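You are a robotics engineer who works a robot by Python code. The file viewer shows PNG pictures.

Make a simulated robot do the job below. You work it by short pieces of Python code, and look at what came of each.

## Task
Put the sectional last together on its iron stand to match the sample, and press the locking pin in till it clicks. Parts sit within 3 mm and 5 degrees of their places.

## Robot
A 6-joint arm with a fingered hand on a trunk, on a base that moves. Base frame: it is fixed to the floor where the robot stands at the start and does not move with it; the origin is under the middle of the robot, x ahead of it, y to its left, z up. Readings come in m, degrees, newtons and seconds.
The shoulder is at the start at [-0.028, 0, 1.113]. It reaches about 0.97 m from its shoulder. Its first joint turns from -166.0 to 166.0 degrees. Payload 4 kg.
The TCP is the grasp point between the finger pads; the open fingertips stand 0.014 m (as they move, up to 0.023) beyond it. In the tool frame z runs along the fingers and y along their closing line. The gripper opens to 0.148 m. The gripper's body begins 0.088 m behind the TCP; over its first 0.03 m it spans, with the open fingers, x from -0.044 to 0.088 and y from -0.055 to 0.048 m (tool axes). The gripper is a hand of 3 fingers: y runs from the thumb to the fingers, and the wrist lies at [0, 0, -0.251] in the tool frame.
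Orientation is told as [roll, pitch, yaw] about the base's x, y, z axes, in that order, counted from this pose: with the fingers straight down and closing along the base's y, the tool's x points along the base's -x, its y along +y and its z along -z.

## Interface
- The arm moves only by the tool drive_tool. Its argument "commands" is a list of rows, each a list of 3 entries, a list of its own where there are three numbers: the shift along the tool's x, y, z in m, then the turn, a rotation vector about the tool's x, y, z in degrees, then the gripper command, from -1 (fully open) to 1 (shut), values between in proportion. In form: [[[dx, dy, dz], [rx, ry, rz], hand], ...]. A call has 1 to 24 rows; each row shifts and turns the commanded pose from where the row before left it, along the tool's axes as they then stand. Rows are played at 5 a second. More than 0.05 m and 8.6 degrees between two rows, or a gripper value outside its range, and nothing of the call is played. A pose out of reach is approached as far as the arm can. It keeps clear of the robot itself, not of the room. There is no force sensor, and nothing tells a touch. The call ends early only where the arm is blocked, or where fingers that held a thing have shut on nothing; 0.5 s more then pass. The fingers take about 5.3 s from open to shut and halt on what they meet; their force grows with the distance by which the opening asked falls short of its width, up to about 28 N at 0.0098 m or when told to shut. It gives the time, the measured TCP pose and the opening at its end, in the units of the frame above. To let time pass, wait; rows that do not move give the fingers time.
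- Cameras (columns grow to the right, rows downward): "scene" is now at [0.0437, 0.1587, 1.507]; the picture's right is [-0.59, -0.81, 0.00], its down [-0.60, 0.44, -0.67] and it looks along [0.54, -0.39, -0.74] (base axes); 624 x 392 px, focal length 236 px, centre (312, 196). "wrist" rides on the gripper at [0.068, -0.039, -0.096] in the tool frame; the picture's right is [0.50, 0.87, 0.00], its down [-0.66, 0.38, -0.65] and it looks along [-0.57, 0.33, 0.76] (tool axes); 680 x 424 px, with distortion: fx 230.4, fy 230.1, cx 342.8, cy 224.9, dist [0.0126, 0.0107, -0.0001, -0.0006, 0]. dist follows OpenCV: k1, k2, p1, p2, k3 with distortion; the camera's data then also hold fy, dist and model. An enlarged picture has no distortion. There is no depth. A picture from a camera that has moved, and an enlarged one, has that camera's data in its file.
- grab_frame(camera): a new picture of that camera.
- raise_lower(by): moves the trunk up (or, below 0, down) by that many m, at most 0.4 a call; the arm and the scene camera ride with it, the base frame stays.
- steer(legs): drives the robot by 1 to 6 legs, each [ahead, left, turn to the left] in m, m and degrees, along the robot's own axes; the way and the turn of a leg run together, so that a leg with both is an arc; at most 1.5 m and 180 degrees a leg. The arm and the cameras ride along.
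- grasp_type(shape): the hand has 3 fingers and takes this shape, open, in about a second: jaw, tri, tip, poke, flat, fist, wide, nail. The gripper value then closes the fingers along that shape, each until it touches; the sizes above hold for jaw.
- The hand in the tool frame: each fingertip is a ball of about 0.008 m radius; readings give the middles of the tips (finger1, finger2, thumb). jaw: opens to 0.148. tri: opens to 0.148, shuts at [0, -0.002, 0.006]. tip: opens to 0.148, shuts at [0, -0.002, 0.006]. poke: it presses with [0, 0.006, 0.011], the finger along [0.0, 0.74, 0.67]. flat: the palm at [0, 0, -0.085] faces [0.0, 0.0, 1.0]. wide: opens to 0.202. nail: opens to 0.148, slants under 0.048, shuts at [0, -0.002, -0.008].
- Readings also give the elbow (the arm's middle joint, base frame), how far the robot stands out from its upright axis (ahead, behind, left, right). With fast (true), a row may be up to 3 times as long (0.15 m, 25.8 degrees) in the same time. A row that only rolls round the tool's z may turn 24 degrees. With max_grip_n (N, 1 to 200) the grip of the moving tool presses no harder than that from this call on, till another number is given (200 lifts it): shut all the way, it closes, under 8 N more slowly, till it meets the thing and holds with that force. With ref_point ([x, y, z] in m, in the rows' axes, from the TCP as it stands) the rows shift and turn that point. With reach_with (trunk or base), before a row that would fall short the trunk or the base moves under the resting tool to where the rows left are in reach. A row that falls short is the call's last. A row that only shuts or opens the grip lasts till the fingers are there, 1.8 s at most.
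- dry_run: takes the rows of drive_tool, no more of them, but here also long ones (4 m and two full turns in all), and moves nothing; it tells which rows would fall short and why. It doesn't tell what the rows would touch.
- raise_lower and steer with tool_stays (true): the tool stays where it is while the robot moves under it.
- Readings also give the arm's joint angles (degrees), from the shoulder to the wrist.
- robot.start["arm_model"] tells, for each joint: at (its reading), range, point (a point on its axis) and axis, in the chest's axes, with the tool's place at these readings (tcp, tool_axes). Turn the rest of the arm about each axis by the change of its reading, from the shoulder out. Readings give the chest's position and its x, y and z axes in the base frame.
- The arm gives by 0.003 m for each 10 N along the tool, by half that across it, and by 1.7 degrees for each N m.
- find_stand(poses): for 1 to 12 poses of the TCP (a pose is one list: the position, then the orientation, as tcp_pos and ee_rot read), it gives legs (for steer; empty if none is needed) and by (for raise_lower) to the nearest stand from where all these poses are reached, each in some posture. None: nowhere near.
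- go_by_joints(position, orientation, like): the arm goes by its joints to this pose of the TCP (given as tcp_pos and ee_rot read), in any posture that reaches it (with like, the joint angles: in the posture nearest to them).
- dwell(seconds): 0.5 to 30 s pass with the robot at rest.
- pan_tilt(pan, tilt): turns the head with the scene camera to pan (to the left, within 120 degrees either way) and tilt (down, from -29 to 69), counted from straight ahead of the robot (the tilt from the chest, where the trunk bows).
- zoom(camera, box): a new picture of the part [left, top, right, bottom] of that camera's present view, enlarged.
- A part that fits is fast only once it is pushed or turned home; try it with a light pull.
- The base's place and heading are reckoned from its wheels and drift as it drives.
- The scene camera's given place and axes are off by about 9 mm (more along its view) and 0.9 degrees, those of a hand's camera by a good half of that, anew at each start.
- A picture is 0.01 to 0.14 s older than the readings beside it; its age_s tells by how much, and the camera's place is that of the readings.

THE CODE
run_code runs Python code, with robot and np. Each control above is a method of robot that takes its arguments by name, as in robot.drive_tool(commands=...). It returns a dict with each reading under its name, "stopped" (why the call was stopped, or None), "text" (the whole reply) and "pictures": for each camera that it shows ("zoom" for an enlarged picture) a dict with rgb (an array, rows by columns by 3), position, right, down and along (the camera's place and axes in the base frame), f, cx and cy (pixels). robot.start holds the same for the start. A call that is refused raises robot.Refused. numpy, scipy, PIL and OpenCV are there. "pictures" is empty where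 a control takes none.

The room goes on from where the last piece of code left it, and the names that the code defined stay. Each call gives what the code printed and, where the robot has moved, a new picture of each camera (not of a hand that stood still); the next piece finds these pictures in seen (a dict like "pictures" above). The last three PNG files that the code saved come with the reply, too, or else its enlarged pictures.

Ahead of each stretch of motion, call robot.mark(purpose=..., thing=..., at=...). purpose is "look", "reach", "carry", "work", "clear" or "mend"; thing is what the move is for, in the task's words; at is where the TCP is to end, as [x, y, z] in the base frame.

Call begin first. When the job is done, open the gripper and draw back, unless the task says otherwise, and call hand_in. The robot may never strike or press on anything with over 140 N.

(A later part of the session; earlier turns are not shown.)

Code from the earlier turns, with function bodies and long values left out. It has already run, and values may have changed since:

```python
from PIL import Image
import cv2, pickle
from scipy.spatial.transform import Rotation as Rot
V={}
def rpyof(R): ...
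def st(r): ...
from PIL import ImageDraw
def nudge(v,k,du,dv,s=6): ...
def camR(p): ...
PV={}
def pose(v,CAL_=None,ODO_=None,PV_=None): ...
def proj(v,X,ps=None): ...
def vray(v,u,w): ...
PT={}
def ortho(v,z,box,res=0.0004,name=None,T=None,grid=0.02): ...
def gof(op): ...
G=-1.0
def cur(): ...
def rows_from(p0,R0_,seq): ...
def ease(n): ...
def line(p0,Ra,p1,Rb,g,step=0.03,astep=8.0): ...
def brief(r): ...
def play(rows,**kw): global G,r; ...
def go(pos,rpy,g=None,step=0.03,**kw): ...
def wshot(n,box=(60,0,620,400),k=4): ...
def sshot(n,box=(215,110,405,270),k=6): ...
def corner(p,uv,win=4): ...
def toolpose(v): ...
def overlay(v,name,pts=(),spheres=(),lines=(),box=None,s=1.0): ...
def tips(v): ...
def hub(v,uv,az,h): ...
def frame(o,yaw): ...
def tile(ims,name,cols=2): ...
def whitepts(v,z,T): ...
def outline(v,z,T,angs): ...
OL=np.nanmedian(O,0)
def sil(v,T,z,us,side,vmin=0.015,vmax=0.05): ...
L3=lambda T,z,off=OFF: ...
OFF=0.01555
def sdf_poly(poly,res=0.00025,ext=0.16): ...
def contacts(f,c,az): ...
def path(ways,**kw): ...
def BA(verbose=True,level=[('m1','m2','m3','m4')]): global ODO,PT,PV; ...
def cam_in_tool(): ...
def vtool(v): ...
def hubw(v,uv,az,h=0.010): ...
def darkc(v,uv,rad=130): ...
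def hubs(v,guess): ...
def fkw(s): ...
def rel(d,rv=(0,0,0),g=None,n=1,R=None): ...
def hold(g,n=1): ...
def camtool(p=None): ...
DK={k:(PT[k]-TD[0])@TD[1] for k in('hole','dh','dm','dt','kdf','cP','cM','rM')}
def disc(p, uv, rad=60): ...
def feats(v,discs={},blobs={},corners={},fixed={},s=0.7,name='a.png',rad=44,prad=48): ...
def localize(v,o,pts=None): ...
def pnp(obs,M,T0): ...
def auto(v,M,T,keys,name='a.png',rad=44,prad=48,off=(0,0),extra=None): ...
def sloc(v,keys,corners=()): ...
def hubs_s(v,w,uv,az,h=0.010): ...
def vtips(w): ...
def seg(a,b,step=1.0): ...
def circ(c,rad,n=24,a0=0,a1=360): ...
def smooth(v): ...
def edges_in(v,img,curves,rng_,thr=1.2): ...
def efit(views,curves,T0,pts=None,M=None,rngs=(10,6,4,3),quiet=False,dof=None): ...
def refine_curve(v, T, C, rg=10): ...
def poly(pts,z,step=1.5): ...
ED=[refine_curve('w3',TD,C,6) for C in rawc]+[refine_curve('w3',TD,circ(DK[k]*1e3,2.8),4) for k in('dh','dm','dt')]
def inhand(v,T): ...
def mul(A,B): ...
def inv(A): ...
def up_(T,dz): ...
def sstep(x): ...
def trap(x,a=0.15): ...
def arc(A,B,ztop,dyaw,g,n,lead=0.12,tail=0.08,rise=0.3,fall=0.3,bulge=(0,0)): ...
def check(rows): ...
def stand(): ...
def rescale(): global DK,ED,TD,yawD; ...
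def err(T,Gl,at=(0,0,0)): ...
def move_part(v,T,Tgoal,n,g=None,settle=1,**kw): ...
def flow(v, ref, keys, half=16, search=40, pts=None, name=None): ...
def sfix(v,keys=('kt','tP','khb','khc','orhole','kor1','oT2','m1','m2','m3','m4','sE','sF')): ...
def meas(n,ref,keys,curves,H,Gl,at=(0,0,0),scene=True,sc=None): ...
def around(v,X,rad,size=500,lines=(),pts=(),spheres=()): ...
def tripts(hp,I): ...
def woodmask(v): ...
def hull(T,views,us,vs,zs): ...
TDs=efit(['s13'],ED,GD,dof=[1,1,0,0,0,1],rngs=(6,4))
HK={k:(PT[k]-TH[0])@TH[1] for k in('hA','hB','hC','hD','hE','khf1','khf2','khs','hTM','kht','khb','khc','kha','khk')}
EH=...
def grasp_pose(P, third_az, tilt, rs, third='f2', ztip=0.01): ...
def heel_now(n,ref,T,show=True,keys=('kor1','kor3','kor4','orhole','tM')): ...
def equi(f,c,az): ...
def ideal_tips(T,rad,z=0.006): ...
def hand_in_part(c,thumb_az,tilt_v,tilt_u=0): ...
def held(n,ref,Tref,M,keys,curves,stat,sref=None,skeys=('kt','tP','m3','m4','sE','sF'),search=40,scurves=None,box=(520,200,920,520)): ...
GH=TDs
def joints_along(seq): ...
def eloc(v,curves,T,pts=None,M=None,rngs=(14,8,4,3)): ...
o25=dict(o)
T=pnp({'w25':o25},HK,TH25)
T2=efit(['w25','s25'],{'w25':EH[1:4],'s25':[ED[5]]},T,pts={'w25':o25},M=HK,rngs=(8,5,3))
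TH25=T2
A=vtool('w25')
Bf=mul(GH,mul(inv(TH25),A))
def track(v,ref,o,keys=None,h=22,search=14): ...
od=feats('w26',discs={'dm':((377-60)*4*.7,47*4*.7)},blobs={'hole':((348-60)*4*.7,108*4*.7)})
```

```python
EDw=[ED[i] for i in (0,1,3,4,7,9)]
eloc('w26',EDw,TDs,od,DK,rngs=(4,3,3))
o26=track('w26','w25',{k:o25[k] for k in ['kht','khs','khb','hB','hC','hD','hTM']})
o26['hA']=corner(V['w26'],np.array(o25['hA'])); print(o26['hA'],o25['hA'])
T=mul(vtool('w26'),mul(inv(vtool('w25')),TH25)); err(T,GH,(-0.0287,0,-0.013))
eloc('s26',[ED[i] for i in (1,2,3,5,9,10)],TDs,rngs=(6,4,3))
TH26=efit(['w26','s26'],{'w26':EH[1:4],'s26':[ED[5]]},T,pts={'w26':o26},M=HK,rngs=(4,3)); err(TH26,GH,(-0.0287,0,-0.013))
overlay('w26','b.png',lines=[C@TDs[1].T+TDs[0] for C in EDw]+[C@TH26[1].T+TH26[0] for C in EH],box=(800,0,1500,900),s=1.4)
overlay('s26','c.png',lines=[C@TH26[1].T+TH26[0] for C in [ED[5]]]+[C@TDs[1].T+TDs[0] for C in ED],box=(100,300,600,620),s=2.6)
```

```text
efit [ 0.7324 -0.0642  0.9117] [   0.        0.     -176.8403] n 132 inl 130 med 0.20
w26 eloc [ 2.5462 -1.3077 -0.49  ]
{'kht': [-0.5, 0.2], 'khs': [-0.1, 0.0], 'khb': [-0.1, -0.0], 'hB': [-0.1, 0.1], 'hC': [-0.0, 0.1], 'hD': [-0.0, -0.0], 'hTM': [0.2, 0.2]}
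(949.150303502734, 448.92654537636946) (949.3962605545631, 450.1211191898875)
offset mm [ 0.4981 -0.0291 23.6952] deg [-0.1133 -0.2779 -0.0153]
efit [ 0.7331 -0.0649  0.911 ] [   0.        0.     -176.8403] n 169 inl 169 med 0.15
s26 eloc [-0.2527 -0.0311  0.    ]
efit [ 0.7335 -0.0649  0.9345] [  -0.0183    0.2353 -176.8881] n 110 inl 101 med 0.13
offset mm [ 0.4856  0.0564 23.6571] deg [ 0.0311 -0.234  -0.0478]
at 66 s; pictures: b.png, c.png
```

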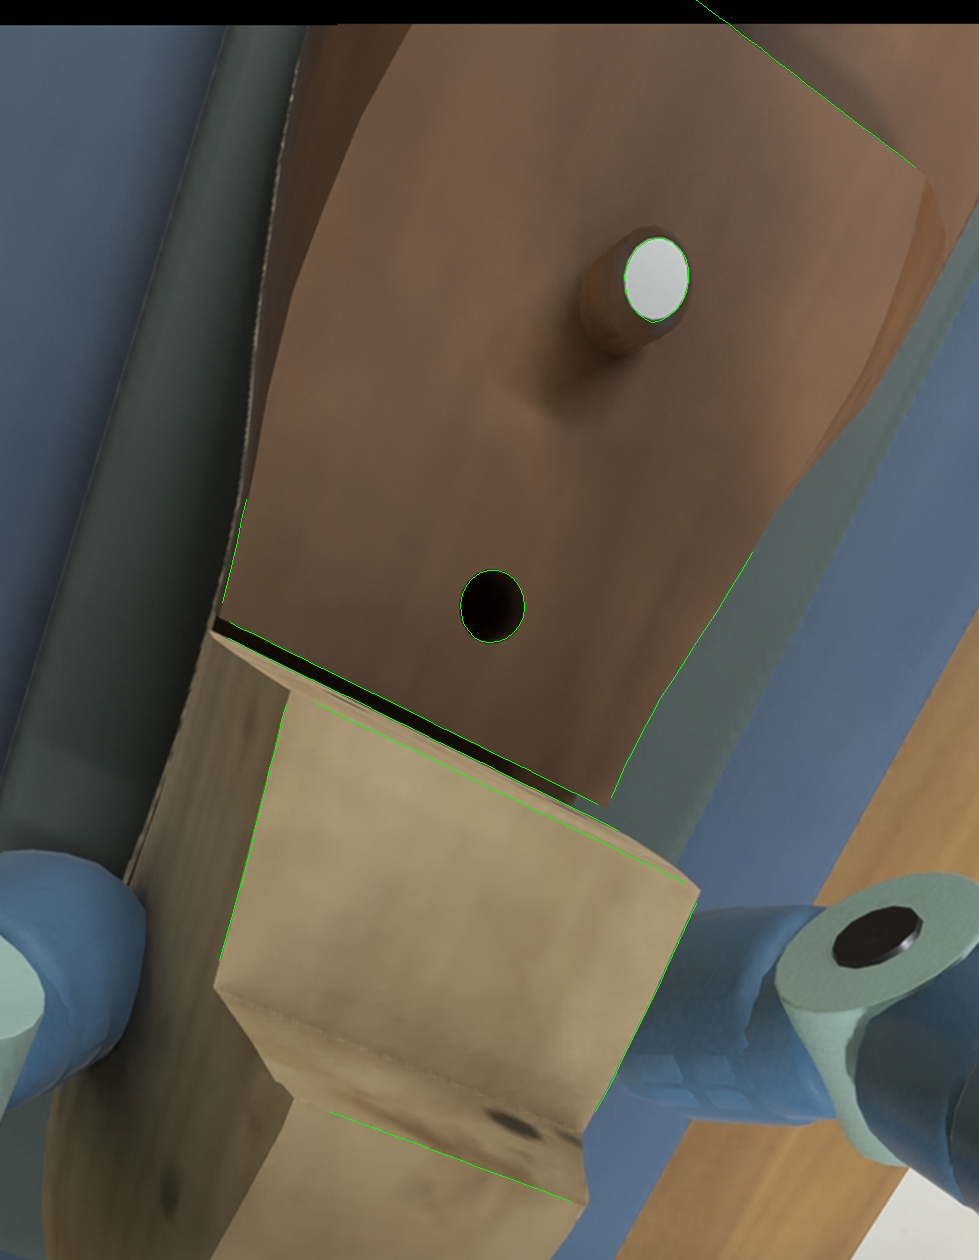

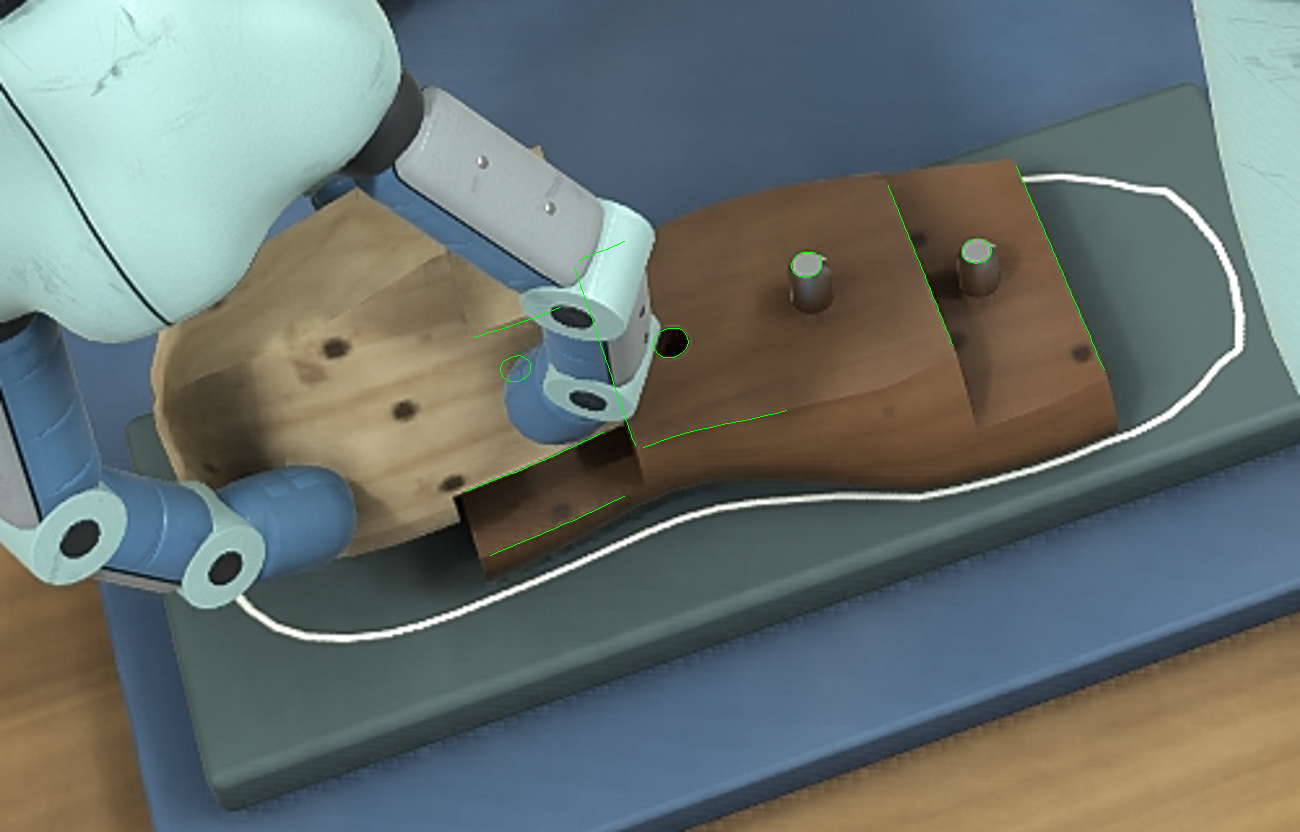

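```python
Tg=(GH[0]+np.array([0.0001,0,0.009]),GH[1])
move_part('w26',TH26,Tg,4)
wshot('w27'); sshot('s27',(215,150,330,270))
def heel_state(n,pn,Tp,op):
    w,s='w%d'%n,'s%d'%n; wp='w%d'%pn
    PV[w]=PV[wp].copy(); PV[s]=PV['s%d'%pn].copy()
    od=feats(w,discs={'dm':proj(w,TDs[1]@DK['dm']+TDs[0])*.7},blobs={'hole':proj(w,TDs[0])*.7})
    eloc(w,[ED[i] for i in (1,3,4,7,9)],TDs,od,DK,rngs=(4,3,3))
    o=track(w,wp,{k:op[k] for k in ['kht','khs','khb','hB','hC','hD','hTM'] if k in op},search=30)
    T=mul(vtool(w),mul(inv(vtool(wp)),Tp)); err(T,GH,(-0.0287,0,-0.013))
    eloc(s,[ED[i] for i in (1,2,3,9,10)],TDs,rngs=(6,4,3))
    T=pnp({w:o},HK,T)
    T=efit([w],{w:EH[2:4]},T,pts={w:o},M=HK,rngs=(4,3)); err(T,GH,(-0.0287,0,-0.013))
    overlay(w,'b.png',lines=[C@TDs[1].T+TDs[0] for C in EDw]+[C@T[1].T+T[0] for C in EH],box=(800,0,1500,900),s=1.2)
    overlay(s,'c.png',lines=[C@T[1].T+T[0] for C in [ED[5]]]+[C@TDs[1].T+TDs[0] for C in ED[1:4]],box=(100,300,600,620),s=2.6)
    return T,o
TH27,o27=heel_state(27,26,TH26,o26)
```

```text
t 67.2 tcp [0.778, -0.0518, 0.9313] [2.2, 16.1, 0.4] open 0.0516 stopped None 
 tips [[0.0229, 0.0143, 0.004], [-0.0238, 0.0156, 0.0036], [0.0006, -0.0362, 0.0062]] radii [27.  28.5 36.2] 
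 q [-30.0, 29.9, 0.0, 97.9, -19.7, 57.3, -135.1] chest [0.5705, 0.4172, 1.1176] {"joints allow a turn about the tool's z of": [300.0, -30.0]}
efit [ 0.7345 -0.0653  0.9108] [   0.        0.     -176.8403] n 83 inl 80 med 0.26
w27 eloc [ 1.1808 -0.9853 -0.3264]
{'kht': [-0.0, 0.0], 'khs': [0.0, 0.0], 'khb': [0.0, -0.3], 'hB': [0.5, 0.6], 'hC': [-0.0, 0.3], 'hD': [-0.0, 0.1], 'hTM': [0.0, -0.1]}
offset mm [-0.0761 -0.0387  8.7351] deg [ 0.1951  0.2779 -0.0559]
efit [ 0.7331 -0.0651  0.911 ] [   0.        0.     -176.8403] n 153 inl 152 med 0.13
s27 eloc [-0.2738  0.071   0.    ]
pnp [ 0.7333 -0.0653  0.9195] [   0.7665    0.4511 -177.0852] {'kht': 1.2, 'khs': 1.1, 'khb': 0.7, 'hB': 1.8, 'hC': 1.2, 'hD': 5.1, 'hTM': 2.1}
efit [ 0.7331 -0.0652  0.92  ] [   0.2131   -0.2729 -176.8823] n 50 inl 43 med 0.14
offset mm [-0.0714 -0.3328  8.9146] deg [-0.2278  0.2609 -0.0415]
at 67 s; pictures: scene, wrist, a.png, b.png, c.png
```

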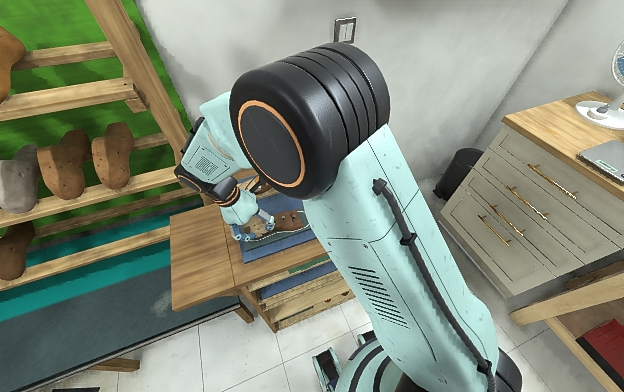

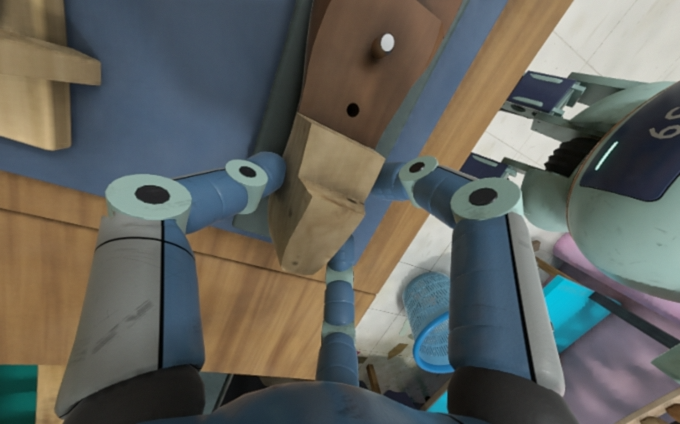

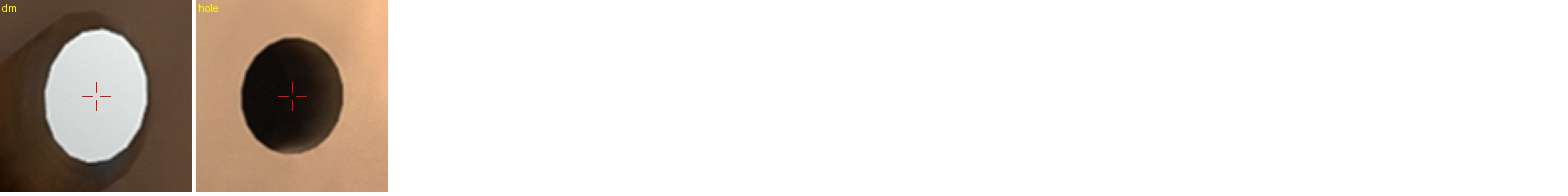

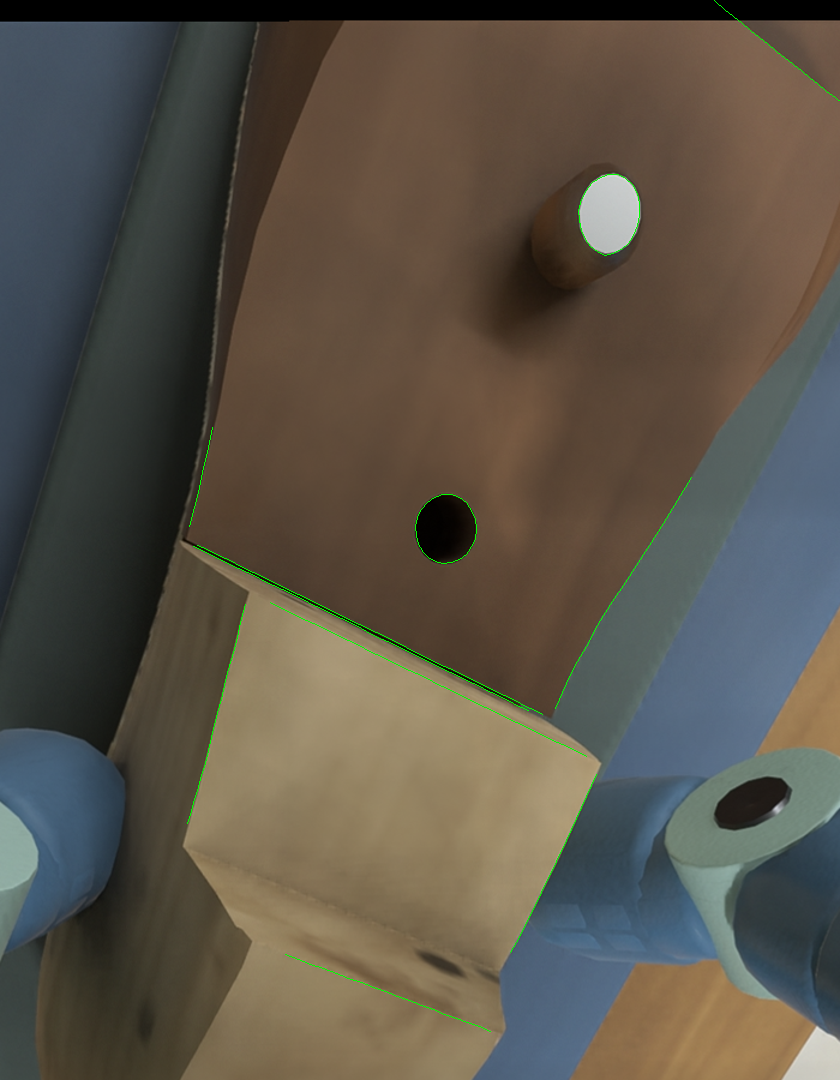

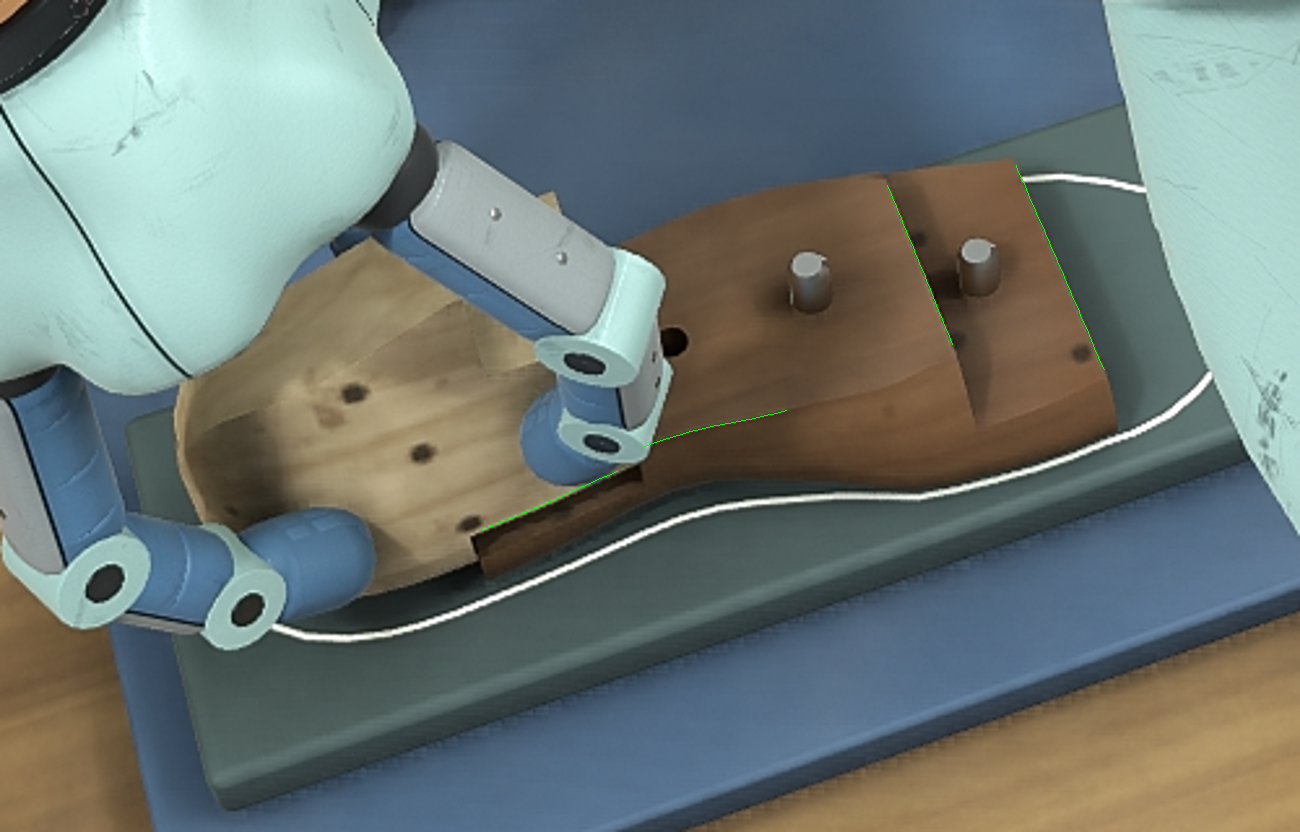

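```python
play(rel([0.0002,0,-0.0107],n=3)+hold(G,1))
wshot('w28'); sshot('s28',(215,150,330,270))
TH28,o28=heel_state(28,27,TH27,o27)
```

```text
t 68.3 tcp [0.7796, -0.0515, 0.9209] [2.3, 16.2, 0.3] open 0.0516 stopped None 
 tips [[0.0242, 0.0133, 0.0035], [-0.0238, 0.0156, 0.0036], [0.0006, -0.0362, 0.0062]] radii [27.6 28.5 36.2] 
 q [-30.0, 30.7, 0.0, 98.3, -19.9, 56.3, -134.6] chest [0.5702, 0.4175, 1.1176] {"joints allow a turn about the tool's z of": [300.0, -30.0]}
efit [ 0.7323 -0.0653  0.912 ] [   0.        0.     -176.8403] n 76 inl 51 med 0.66
w28 eloc [ 2.0157 -0.6915 -1.3254]
{'kht': [2.7, -0.6], 'khs': [1.9, -3.0], 'khb': [1.0, -1.1], 'hB': [-2.8, -0.3], 'hC': [0.5, -4.6], 'hD': [-0.1, -2.2], 'hTM': [1.7, -4.0]}
offset mm [ 0.1185  0.7897 -0.5839] deg [-0.2007  0.3049 -0.1417]
efit [ 0.7331 -0.0647  0.911 ] [   0.        0.     -176.8403] n 153 inl 141 med 0.41
s28 eloc [-0.2797 -0.2467  0.    ]
pnp [ 0.7333 -0.0645  0.91  ] [   0.4824    0.5577 -176.6445] {'kht': 1.5, 'khs': 1.5, 'khb': 0.8, 'hB': 4.3, 'hC': 1.4, 'hD': 5.3, 'hTM': 2.6}
efit [ 0.7332 -0.0646  0.9103] [   0.3641    1.0469 -176.6135] n 50 inl 42 med 0.31
offset mm [ 0.3795  0.4639 -0.1049] deg [-0.3037 -1.066   0.2234]
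at 68 s; pictures: scene, wrist, a.png, b.png, c.png
```

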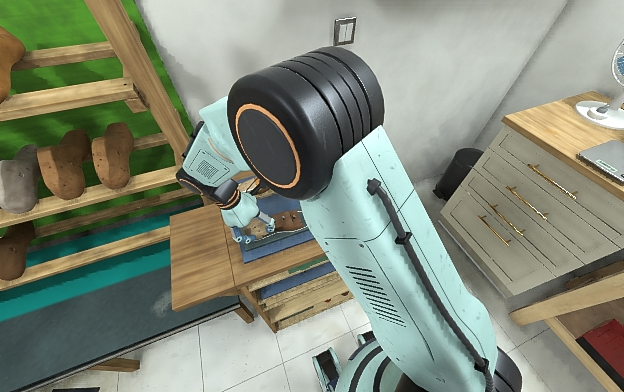

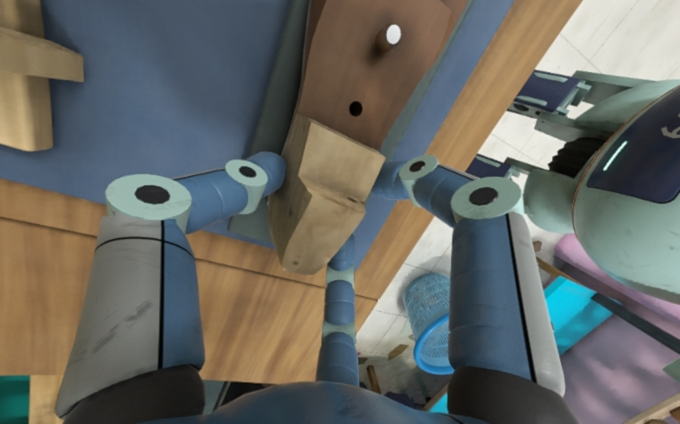

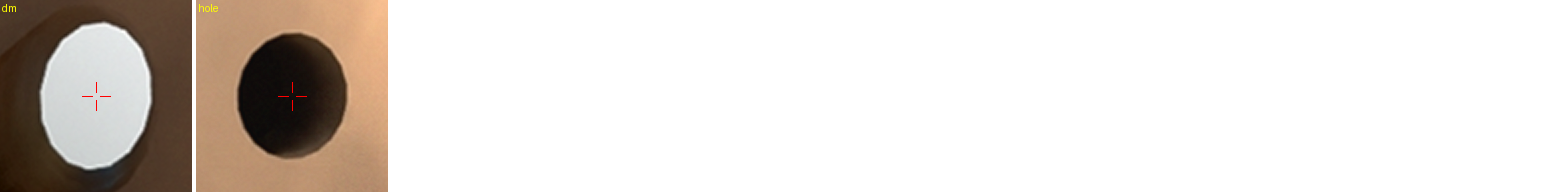

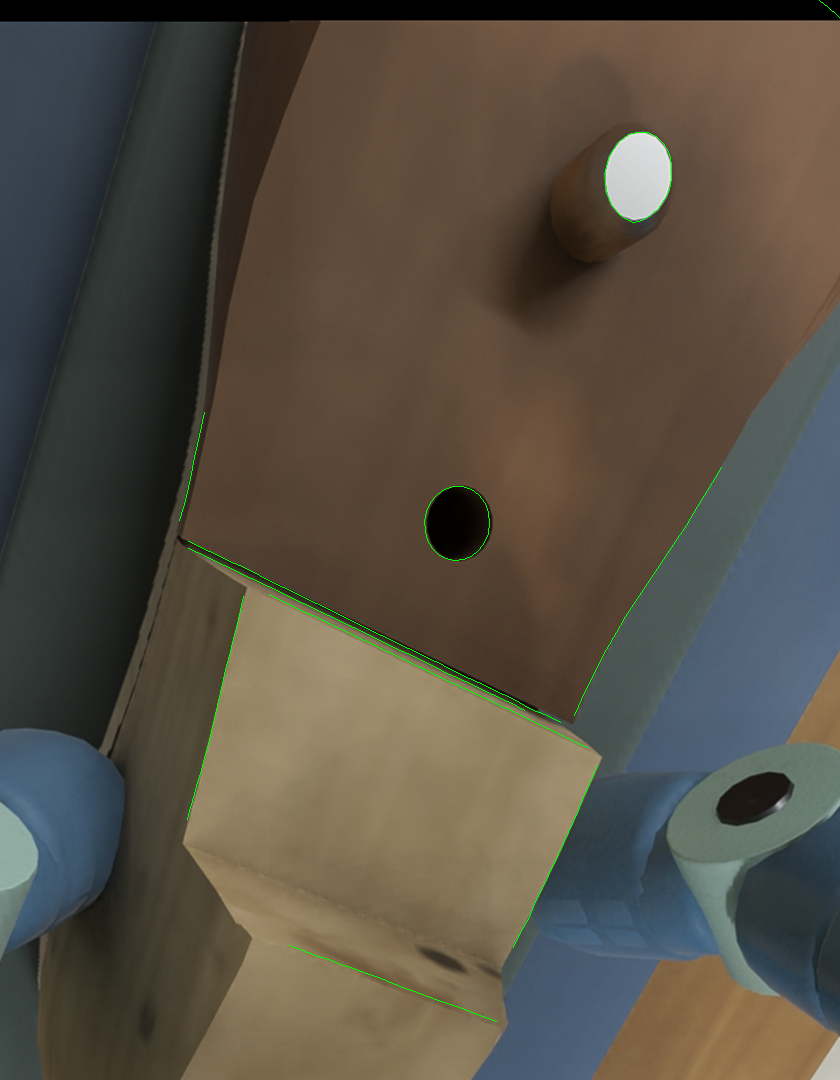

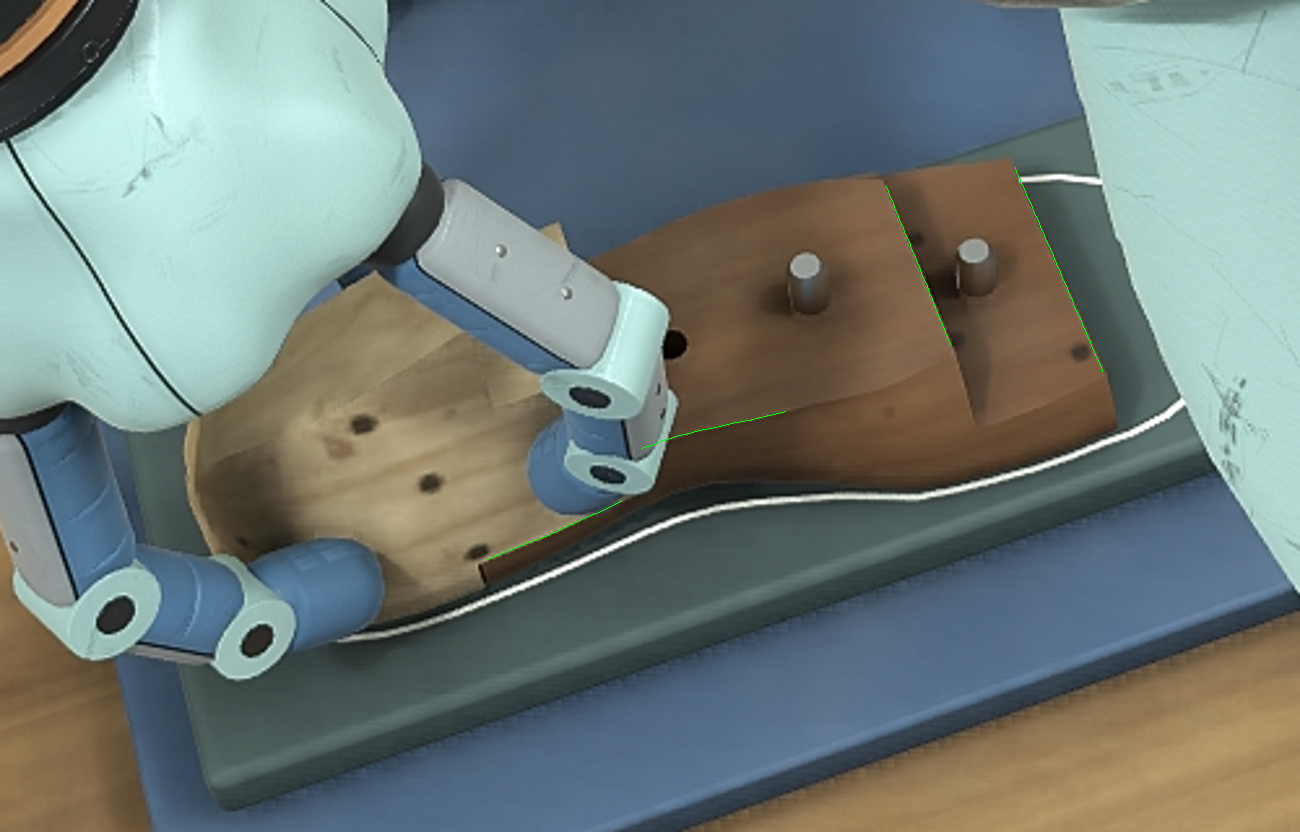

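```python
for k in V:
    s_=V[k].get('st')
    if s_ and V[k]['cam']=='wrist':
        tp=np.array(s_['fingertips']); print(k, np.round(pose(k)[0],3), np.round(s_['tcp_pos'],4), s_['ee_rot'], np.round(np.hypot(tp[:,0],tp[:,1])*1e3,1), np.round(tp[:,2]*1e3,1), k in PV)
print(np.round(OL+[OFF,0],4)[::1].shape)
O_=(OL+[OFF,0]); O_=O_*1e3 if np.abs(O_).max()<1 else O_
print(np.round(O_[O_[:,0]>45][::3],1).tolist())
Xc=np.array([0.566,-0.081,0.882])
ims=[]
for k in V:
    try:
        uv=proj(k,Xc); t,R=pose(k)
        if (Xc-t)@R[:,2]>0 and 50<uv[0]<V[k]['rgb'].shape[1]-50 and 50<uv[1]<V[k]['rgb'].shape[0]-50 and V[k]['cam']=='wrist': ims.append(around(k,Xc,0.05,size=380))
    except Exception as e: print(k,e)
print(len(ims))
tile(ims,'a.png',4)
```

```text
w0 [ 0.204 -0.309  1.208] [ 0.2834 -0.2744  1.114 ] [0.0, 0.0, 0.1] [82.5 81.8 81. ] [5.6 5.5 5.9] True
w1 [0.274 0.13  1.208] [0.3097 0.0659 1.1133] [0.0, 0.0, -87.6] [82.5 81.8 81. ] [5.6 5.5 5.9] True
w2 [ 0.357 -0.017  1.125] [ 0.4225 -0.0546  1.0301] [0.0, -0.2, -57.0] [52.4 52.5 54.8] [6.  6.  6.1] True
w3 [ 0.414 -0.105  1.039] [ 0.4874 -0.1207  0.9437] [-0.1, 0.0, -40.0] [54.  54.5 54.8] [5.8 5.3 6.1] True
w4 [ 0.416 -0.096  0.982] [ 0.4872 -0.1177  0.8855] [0.0, 0.0, -44.4] [49.4 50.8 50.9] [6.  6.5 6. ] True
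w5 [ 0.418 -0.095  0.982] [ 0.4892 -0.117   0.8867] [0.0, -0.1, -44.3] [45.1 45.8 50.5] [7.1 6.2 5.9] True
w6 [ 0.419 -0.094  0.983] [ 0.4903 -0.1149  0.8887] [0.1, 0.0, -44.4] [49.8 48.3 48.4] [6.2 6.5 5.4] True
w7 [ 0.42  -0.095  0.983] [ 0.4918 -0.1166  0.8878] [0.0, 0.1, -44.2] [41.3 34.1 41.6] [5.6 5.2 4.6] True
w8 [ 0.421 -0.094  0.998] [ 0.4917 -0.1157  0.9033] [0.1, 0.0, -44.4] [41.3 33.6 41.6] [5.6 4.6 4.6] True
w9 [ 0.758 -0.076  1.027] [ 0.6874 -0.0641  0.9307] [0.7, 1.8, 141.8] [41.4 34.1 41.6] [5.4 6.4 4.6] True
w10 [ 0.757 -0.078  1.014] [ 0.6857 -0.067   0.9183] [1.5, 0.9, 141.7] [41.4 34.1 41.6] [5.4 6.4 4.6] True
w11 [ 0.757 -0.078  1.007] [ 0.6837 -0.0649  0.9114] [1.5, 0.8, 141.7] [41.4 34.1 41.6] [5.4 6.4 4.6] True
w12 [ 0.756 -0.078  0.997] [ 0.684  -0.0655  0.9016] [1.5, 0.8, 141.7] [41.4 34.1 41.1] [5.4 6.4 5.2] True
w13 [ 0.581 -0.19   1.056] [ 0.5098 -0.1966  0.9616] [-0.2, -0.2, 158.6] [48.2 48.6 47.6] [6.7 5.9 5.6] True
w14 [ 0.58  -0.189  0.995] [ 0.5058 -0.1957  0.9003] [0.1, -0.3, 158.1] [48.2 48.6 47.6] [6.7 5.9 5.6] True
w15 [ 0.579 -0.188  1.008] [ 0.5056 -0.1938  0.9138] [0.3, -0.1, 158.1] [27.3 13.8 25. ] [4.5 0.4 3.7] True
w16 [ 0.579 -0.187  1.009] [ 0.5049 -0.1933  0.9148] [0.3, -0.1, 158.1] [27.8 13.8 24. ] [4.4 0.4 4.6] True
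w17 [ 0.58  -0.188  1.008] [ 0.507  -0.1942  0.9146] [0.3, -0.1, 158.1] [43.7 43.3 43.9] [6.1 6.  5.5] True
w18 [ 0.605 -0.179  0.982] [ 0.5113 -0.197   0.9108] [7.8, -12.8, 162.5] [43.7 43.3 43.9] [6.1 6.  5.5] True
w19 [ 0.604 -0.179  0.983] [ 0.5114 -0.1968  0.9113] [7.7, -12.8, 162.5] [29.7 25.  29.8] [4.8 5.1 6.1] True
w20 [ 0.549 -0.193  1.006] [ 0.4857 -0.2021  0.9039] [-3.2, 4.6, 162.3] [29.4 30.1 31.6] [6.6 6.  6.6] True
w21 [ 0.565 -0.16   1.012] [ 0.5338 -0.2008  0.9047] [-0.4, 13.6, -167.8] [46.4 46.7 47.4] [5.4 5.8 6.3] True
w22 [ 0.565 -0.159  1.014] [ 0.534  -0.1996  0.9067] [-0.4, 13.6, -167.8] [38.2 38.3 36.1] [6.6 6.3 5.8] True
w23 [ 0.566 -0.159  1.015] [ 0.5342 -0.2     0.9072] [-0.3, 13.6, -167.8] [25.4 28.4 36.2] [4.2 3.9 6.2] True
w24 [ 0.564 -0.159  1.028] [ 0.5304 -0.1988  0.9198] [-0.4, 13.6, -167.8] [26.5 28.5 36.2] [4.1 3.6 6.2] True
w25 [ 0.747 -0.089  1.066] [ 0.7851 -0.0522  0.9585] [1.1, 14.9, 0.5] [27.  28.5 36.2] [4.  3.6 6.2] True
w26 [ 0.743 -0.09   1.054] [ 0.7789 -0.0524  0.946 ] [2.0, 15.6, 0.4] [27.  28.5 36.2] [4.  3.6 6.2] True
w27 [ 0.743 -0.091  1.039] [ 0.778  -0.0518  0.9313] [2.2, 16.1, 0.4] [27.  28.5 36.2] [4.  3.6 6.2] True
w28 [ 0.744 -0.09   1.03 ] [ 0.7796 -0.0515  0.9209] [2.3, 16.2, 0.3] [27.6 28.5 36.2] [3.5 3.6 6.2] True
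(432, 2)
[[45.6, 33.8], [48.6, 33.8], [51.5, 33.8], [54.6, 33.4], [57.6, 32.9], [60.6, 32.5], [63.6, 32.0], [66.6, 31.5], [69.5, 30.9], [72.6, 30.3], [75.5, 29.9], [78.5, 29.5], [80.6, 29.3], [83.9, 28.3], [87.2, 27.3], [90.2, 25.7], [93.0, 24.2], [95.9, 22.6], [98.5, 20.6], [101.1, 18.6], [104.4, 16.9], [107.0, 14.4], [108.4, 11.1], [109.7, 7.7], [110.5, 4.2], [111.3, 0.6], [111.5, -3.1], [111.5, -6.9], [110.9, -10.7], [110.1, -14.5], [109.0, -18.5], [107.4, -22.5], [104.6, -25.5], [100.6, -27.2], [97.3, -29.5], [93.7, -31.4], [90.0, -33.0], [86.0, -34.1], [81.9, -34.8], [79.6, -35.1], [76.6, -35.1], [73.6, -35.1], [70.5, -35.4], [67.5, -35.6], [64.5, -35.6], [61.5, -35.6], [58.5, -35.5], [55.6, -35.2], [52.6, -35.1], [49.5, -34.9], [46.5, -34.5]]
17
at 68 s; pictures: a.png
```

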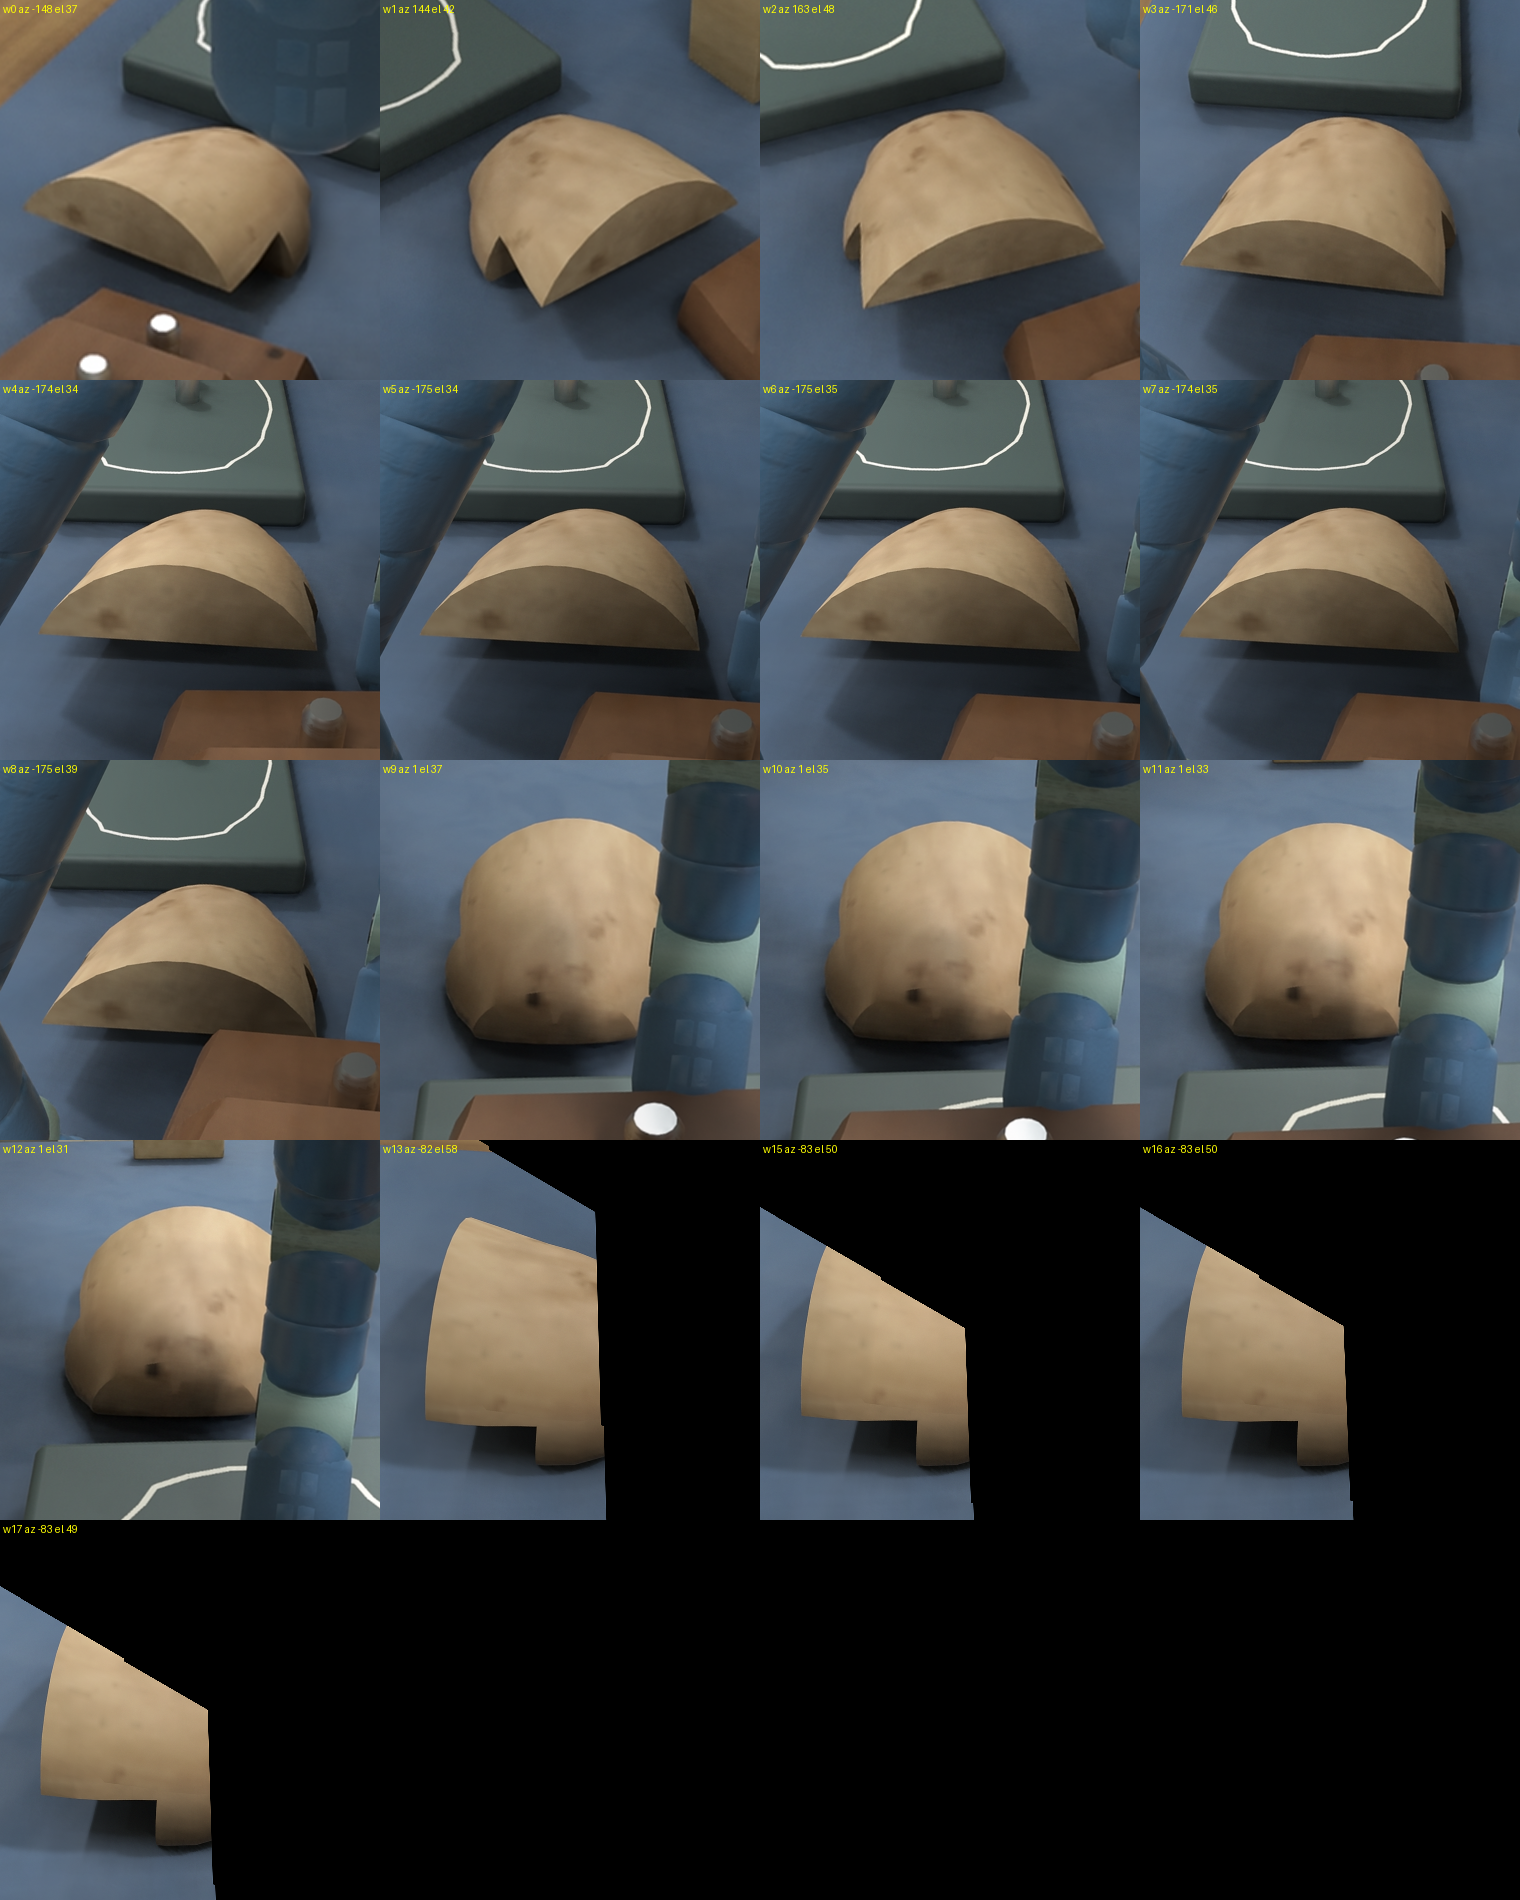

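```python
d=PT['tP']-PT['tM']; yawT=np.degrees(np.arctan2(-d[0],d[1])); print(yawT, PT['tP'],PT['tM'],PT['kt'])
print({k:np.round(v*1e3,1) for k,v in DK.items()})
RT=Rot.from_euler('z',yawT,degrees=True).as_matrix()
TT0=((PT['tP']+PT['tM'])/2-RT@np.array([0.0498,-0.0005,-0.0132]),RT); print(TT0[0])
def plane_img(v,T,org,ea,eb,ra,rb,res=0.1,grid=5):
    # picture resampled on a plane given in the part frame (mm)
    A=np.arange(ra[0],ra[1],res)+res/2; B=np.arange(rb[1],rb[0],-res)-res/2; a,b=np.meshgrid(A,B)
    P=(np.array(org)+a[...,None]*np.array(ea)+b[...,None]*np.array(eb))*1e-3@T[1].T+T[0]
    uv=proj(v,P).astype(np.float32)-.5; im=Image.fromarray(cv2.remap(V[v]['rgb'],uv[...,0],uv[...,1],cv2.INTER_CUBIC)); dr=ImageDraw.Draw(im,'RGBA')
    for x in np.arange(np.ceil(ra[0]/grid)*grid,ra[1],grid): u=(x-ra[0])/res; dr.line([u,0,u,im.height],fill=(255,255,0,60)); dr.text((u+2,2),'%.0f'%x,fill='yellow')
    for y in np.arange(np.ceil(rb[0]/grid)*grid,rb[1],grid): u=(rb[1]-y)/res; dr.line([0,u,im.width,u],fill=(255,255,0,60)); dr.text((2,u+2),'%.0f'%y,fill='yellow')
    dr.text((im.width-30,im.height-12),v,fill='red'); return im
tile([plane_img(v,TT0,(49.8,0,-28.3),(0,1,0),(0,0,1),(-38,38),(-3,42)) for v in ('w4','w1','w0','w12')]+[plane_img(v,TT0,(76.9,0,-28.3),(0,1,0),(0,0,1),(-38,38),(-3,42)) for v in ('w0','w1')]+[plane_img(v,TT0,(104,0,-28.3),(0,1,0),(0,0,1),(-38,38),(-3,42)) for v in ('w12','w9')],'a.png',2)
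ims=[]
for k in ['s0','s1','s9','s12','s13','s24']:
    if k in V: ims.append(around(k,Xc,0.05,size=500))
tile(ims,'b.png',3)
```

```text
0.4323737920327512 [ 0.5344 -0.0495  0.8832] [ 0.5349 -0.1124  0.8834] [ 0.591  -0.089   0.8854]
{'hole': array([0., 0., 0.]), 'dh': array([-28.8,  -0. ,   8. ]), 'dm': array([27.9, -0. , 11. ]), 'dt': array([60.8, -0. , -2.7]), 'kdf': array([ 73.6, -23. , -13.1]), 'cP': array([-12.4,  24.3,   0. ]), 'cM': array([-12.3, -20.1,  -0. ]), 'rM': array([-45.1, -23.8, -13.2])}
[ 0.4848 -0.0808  0.8965]
at 68 s; pictures: a.png, b.png
```

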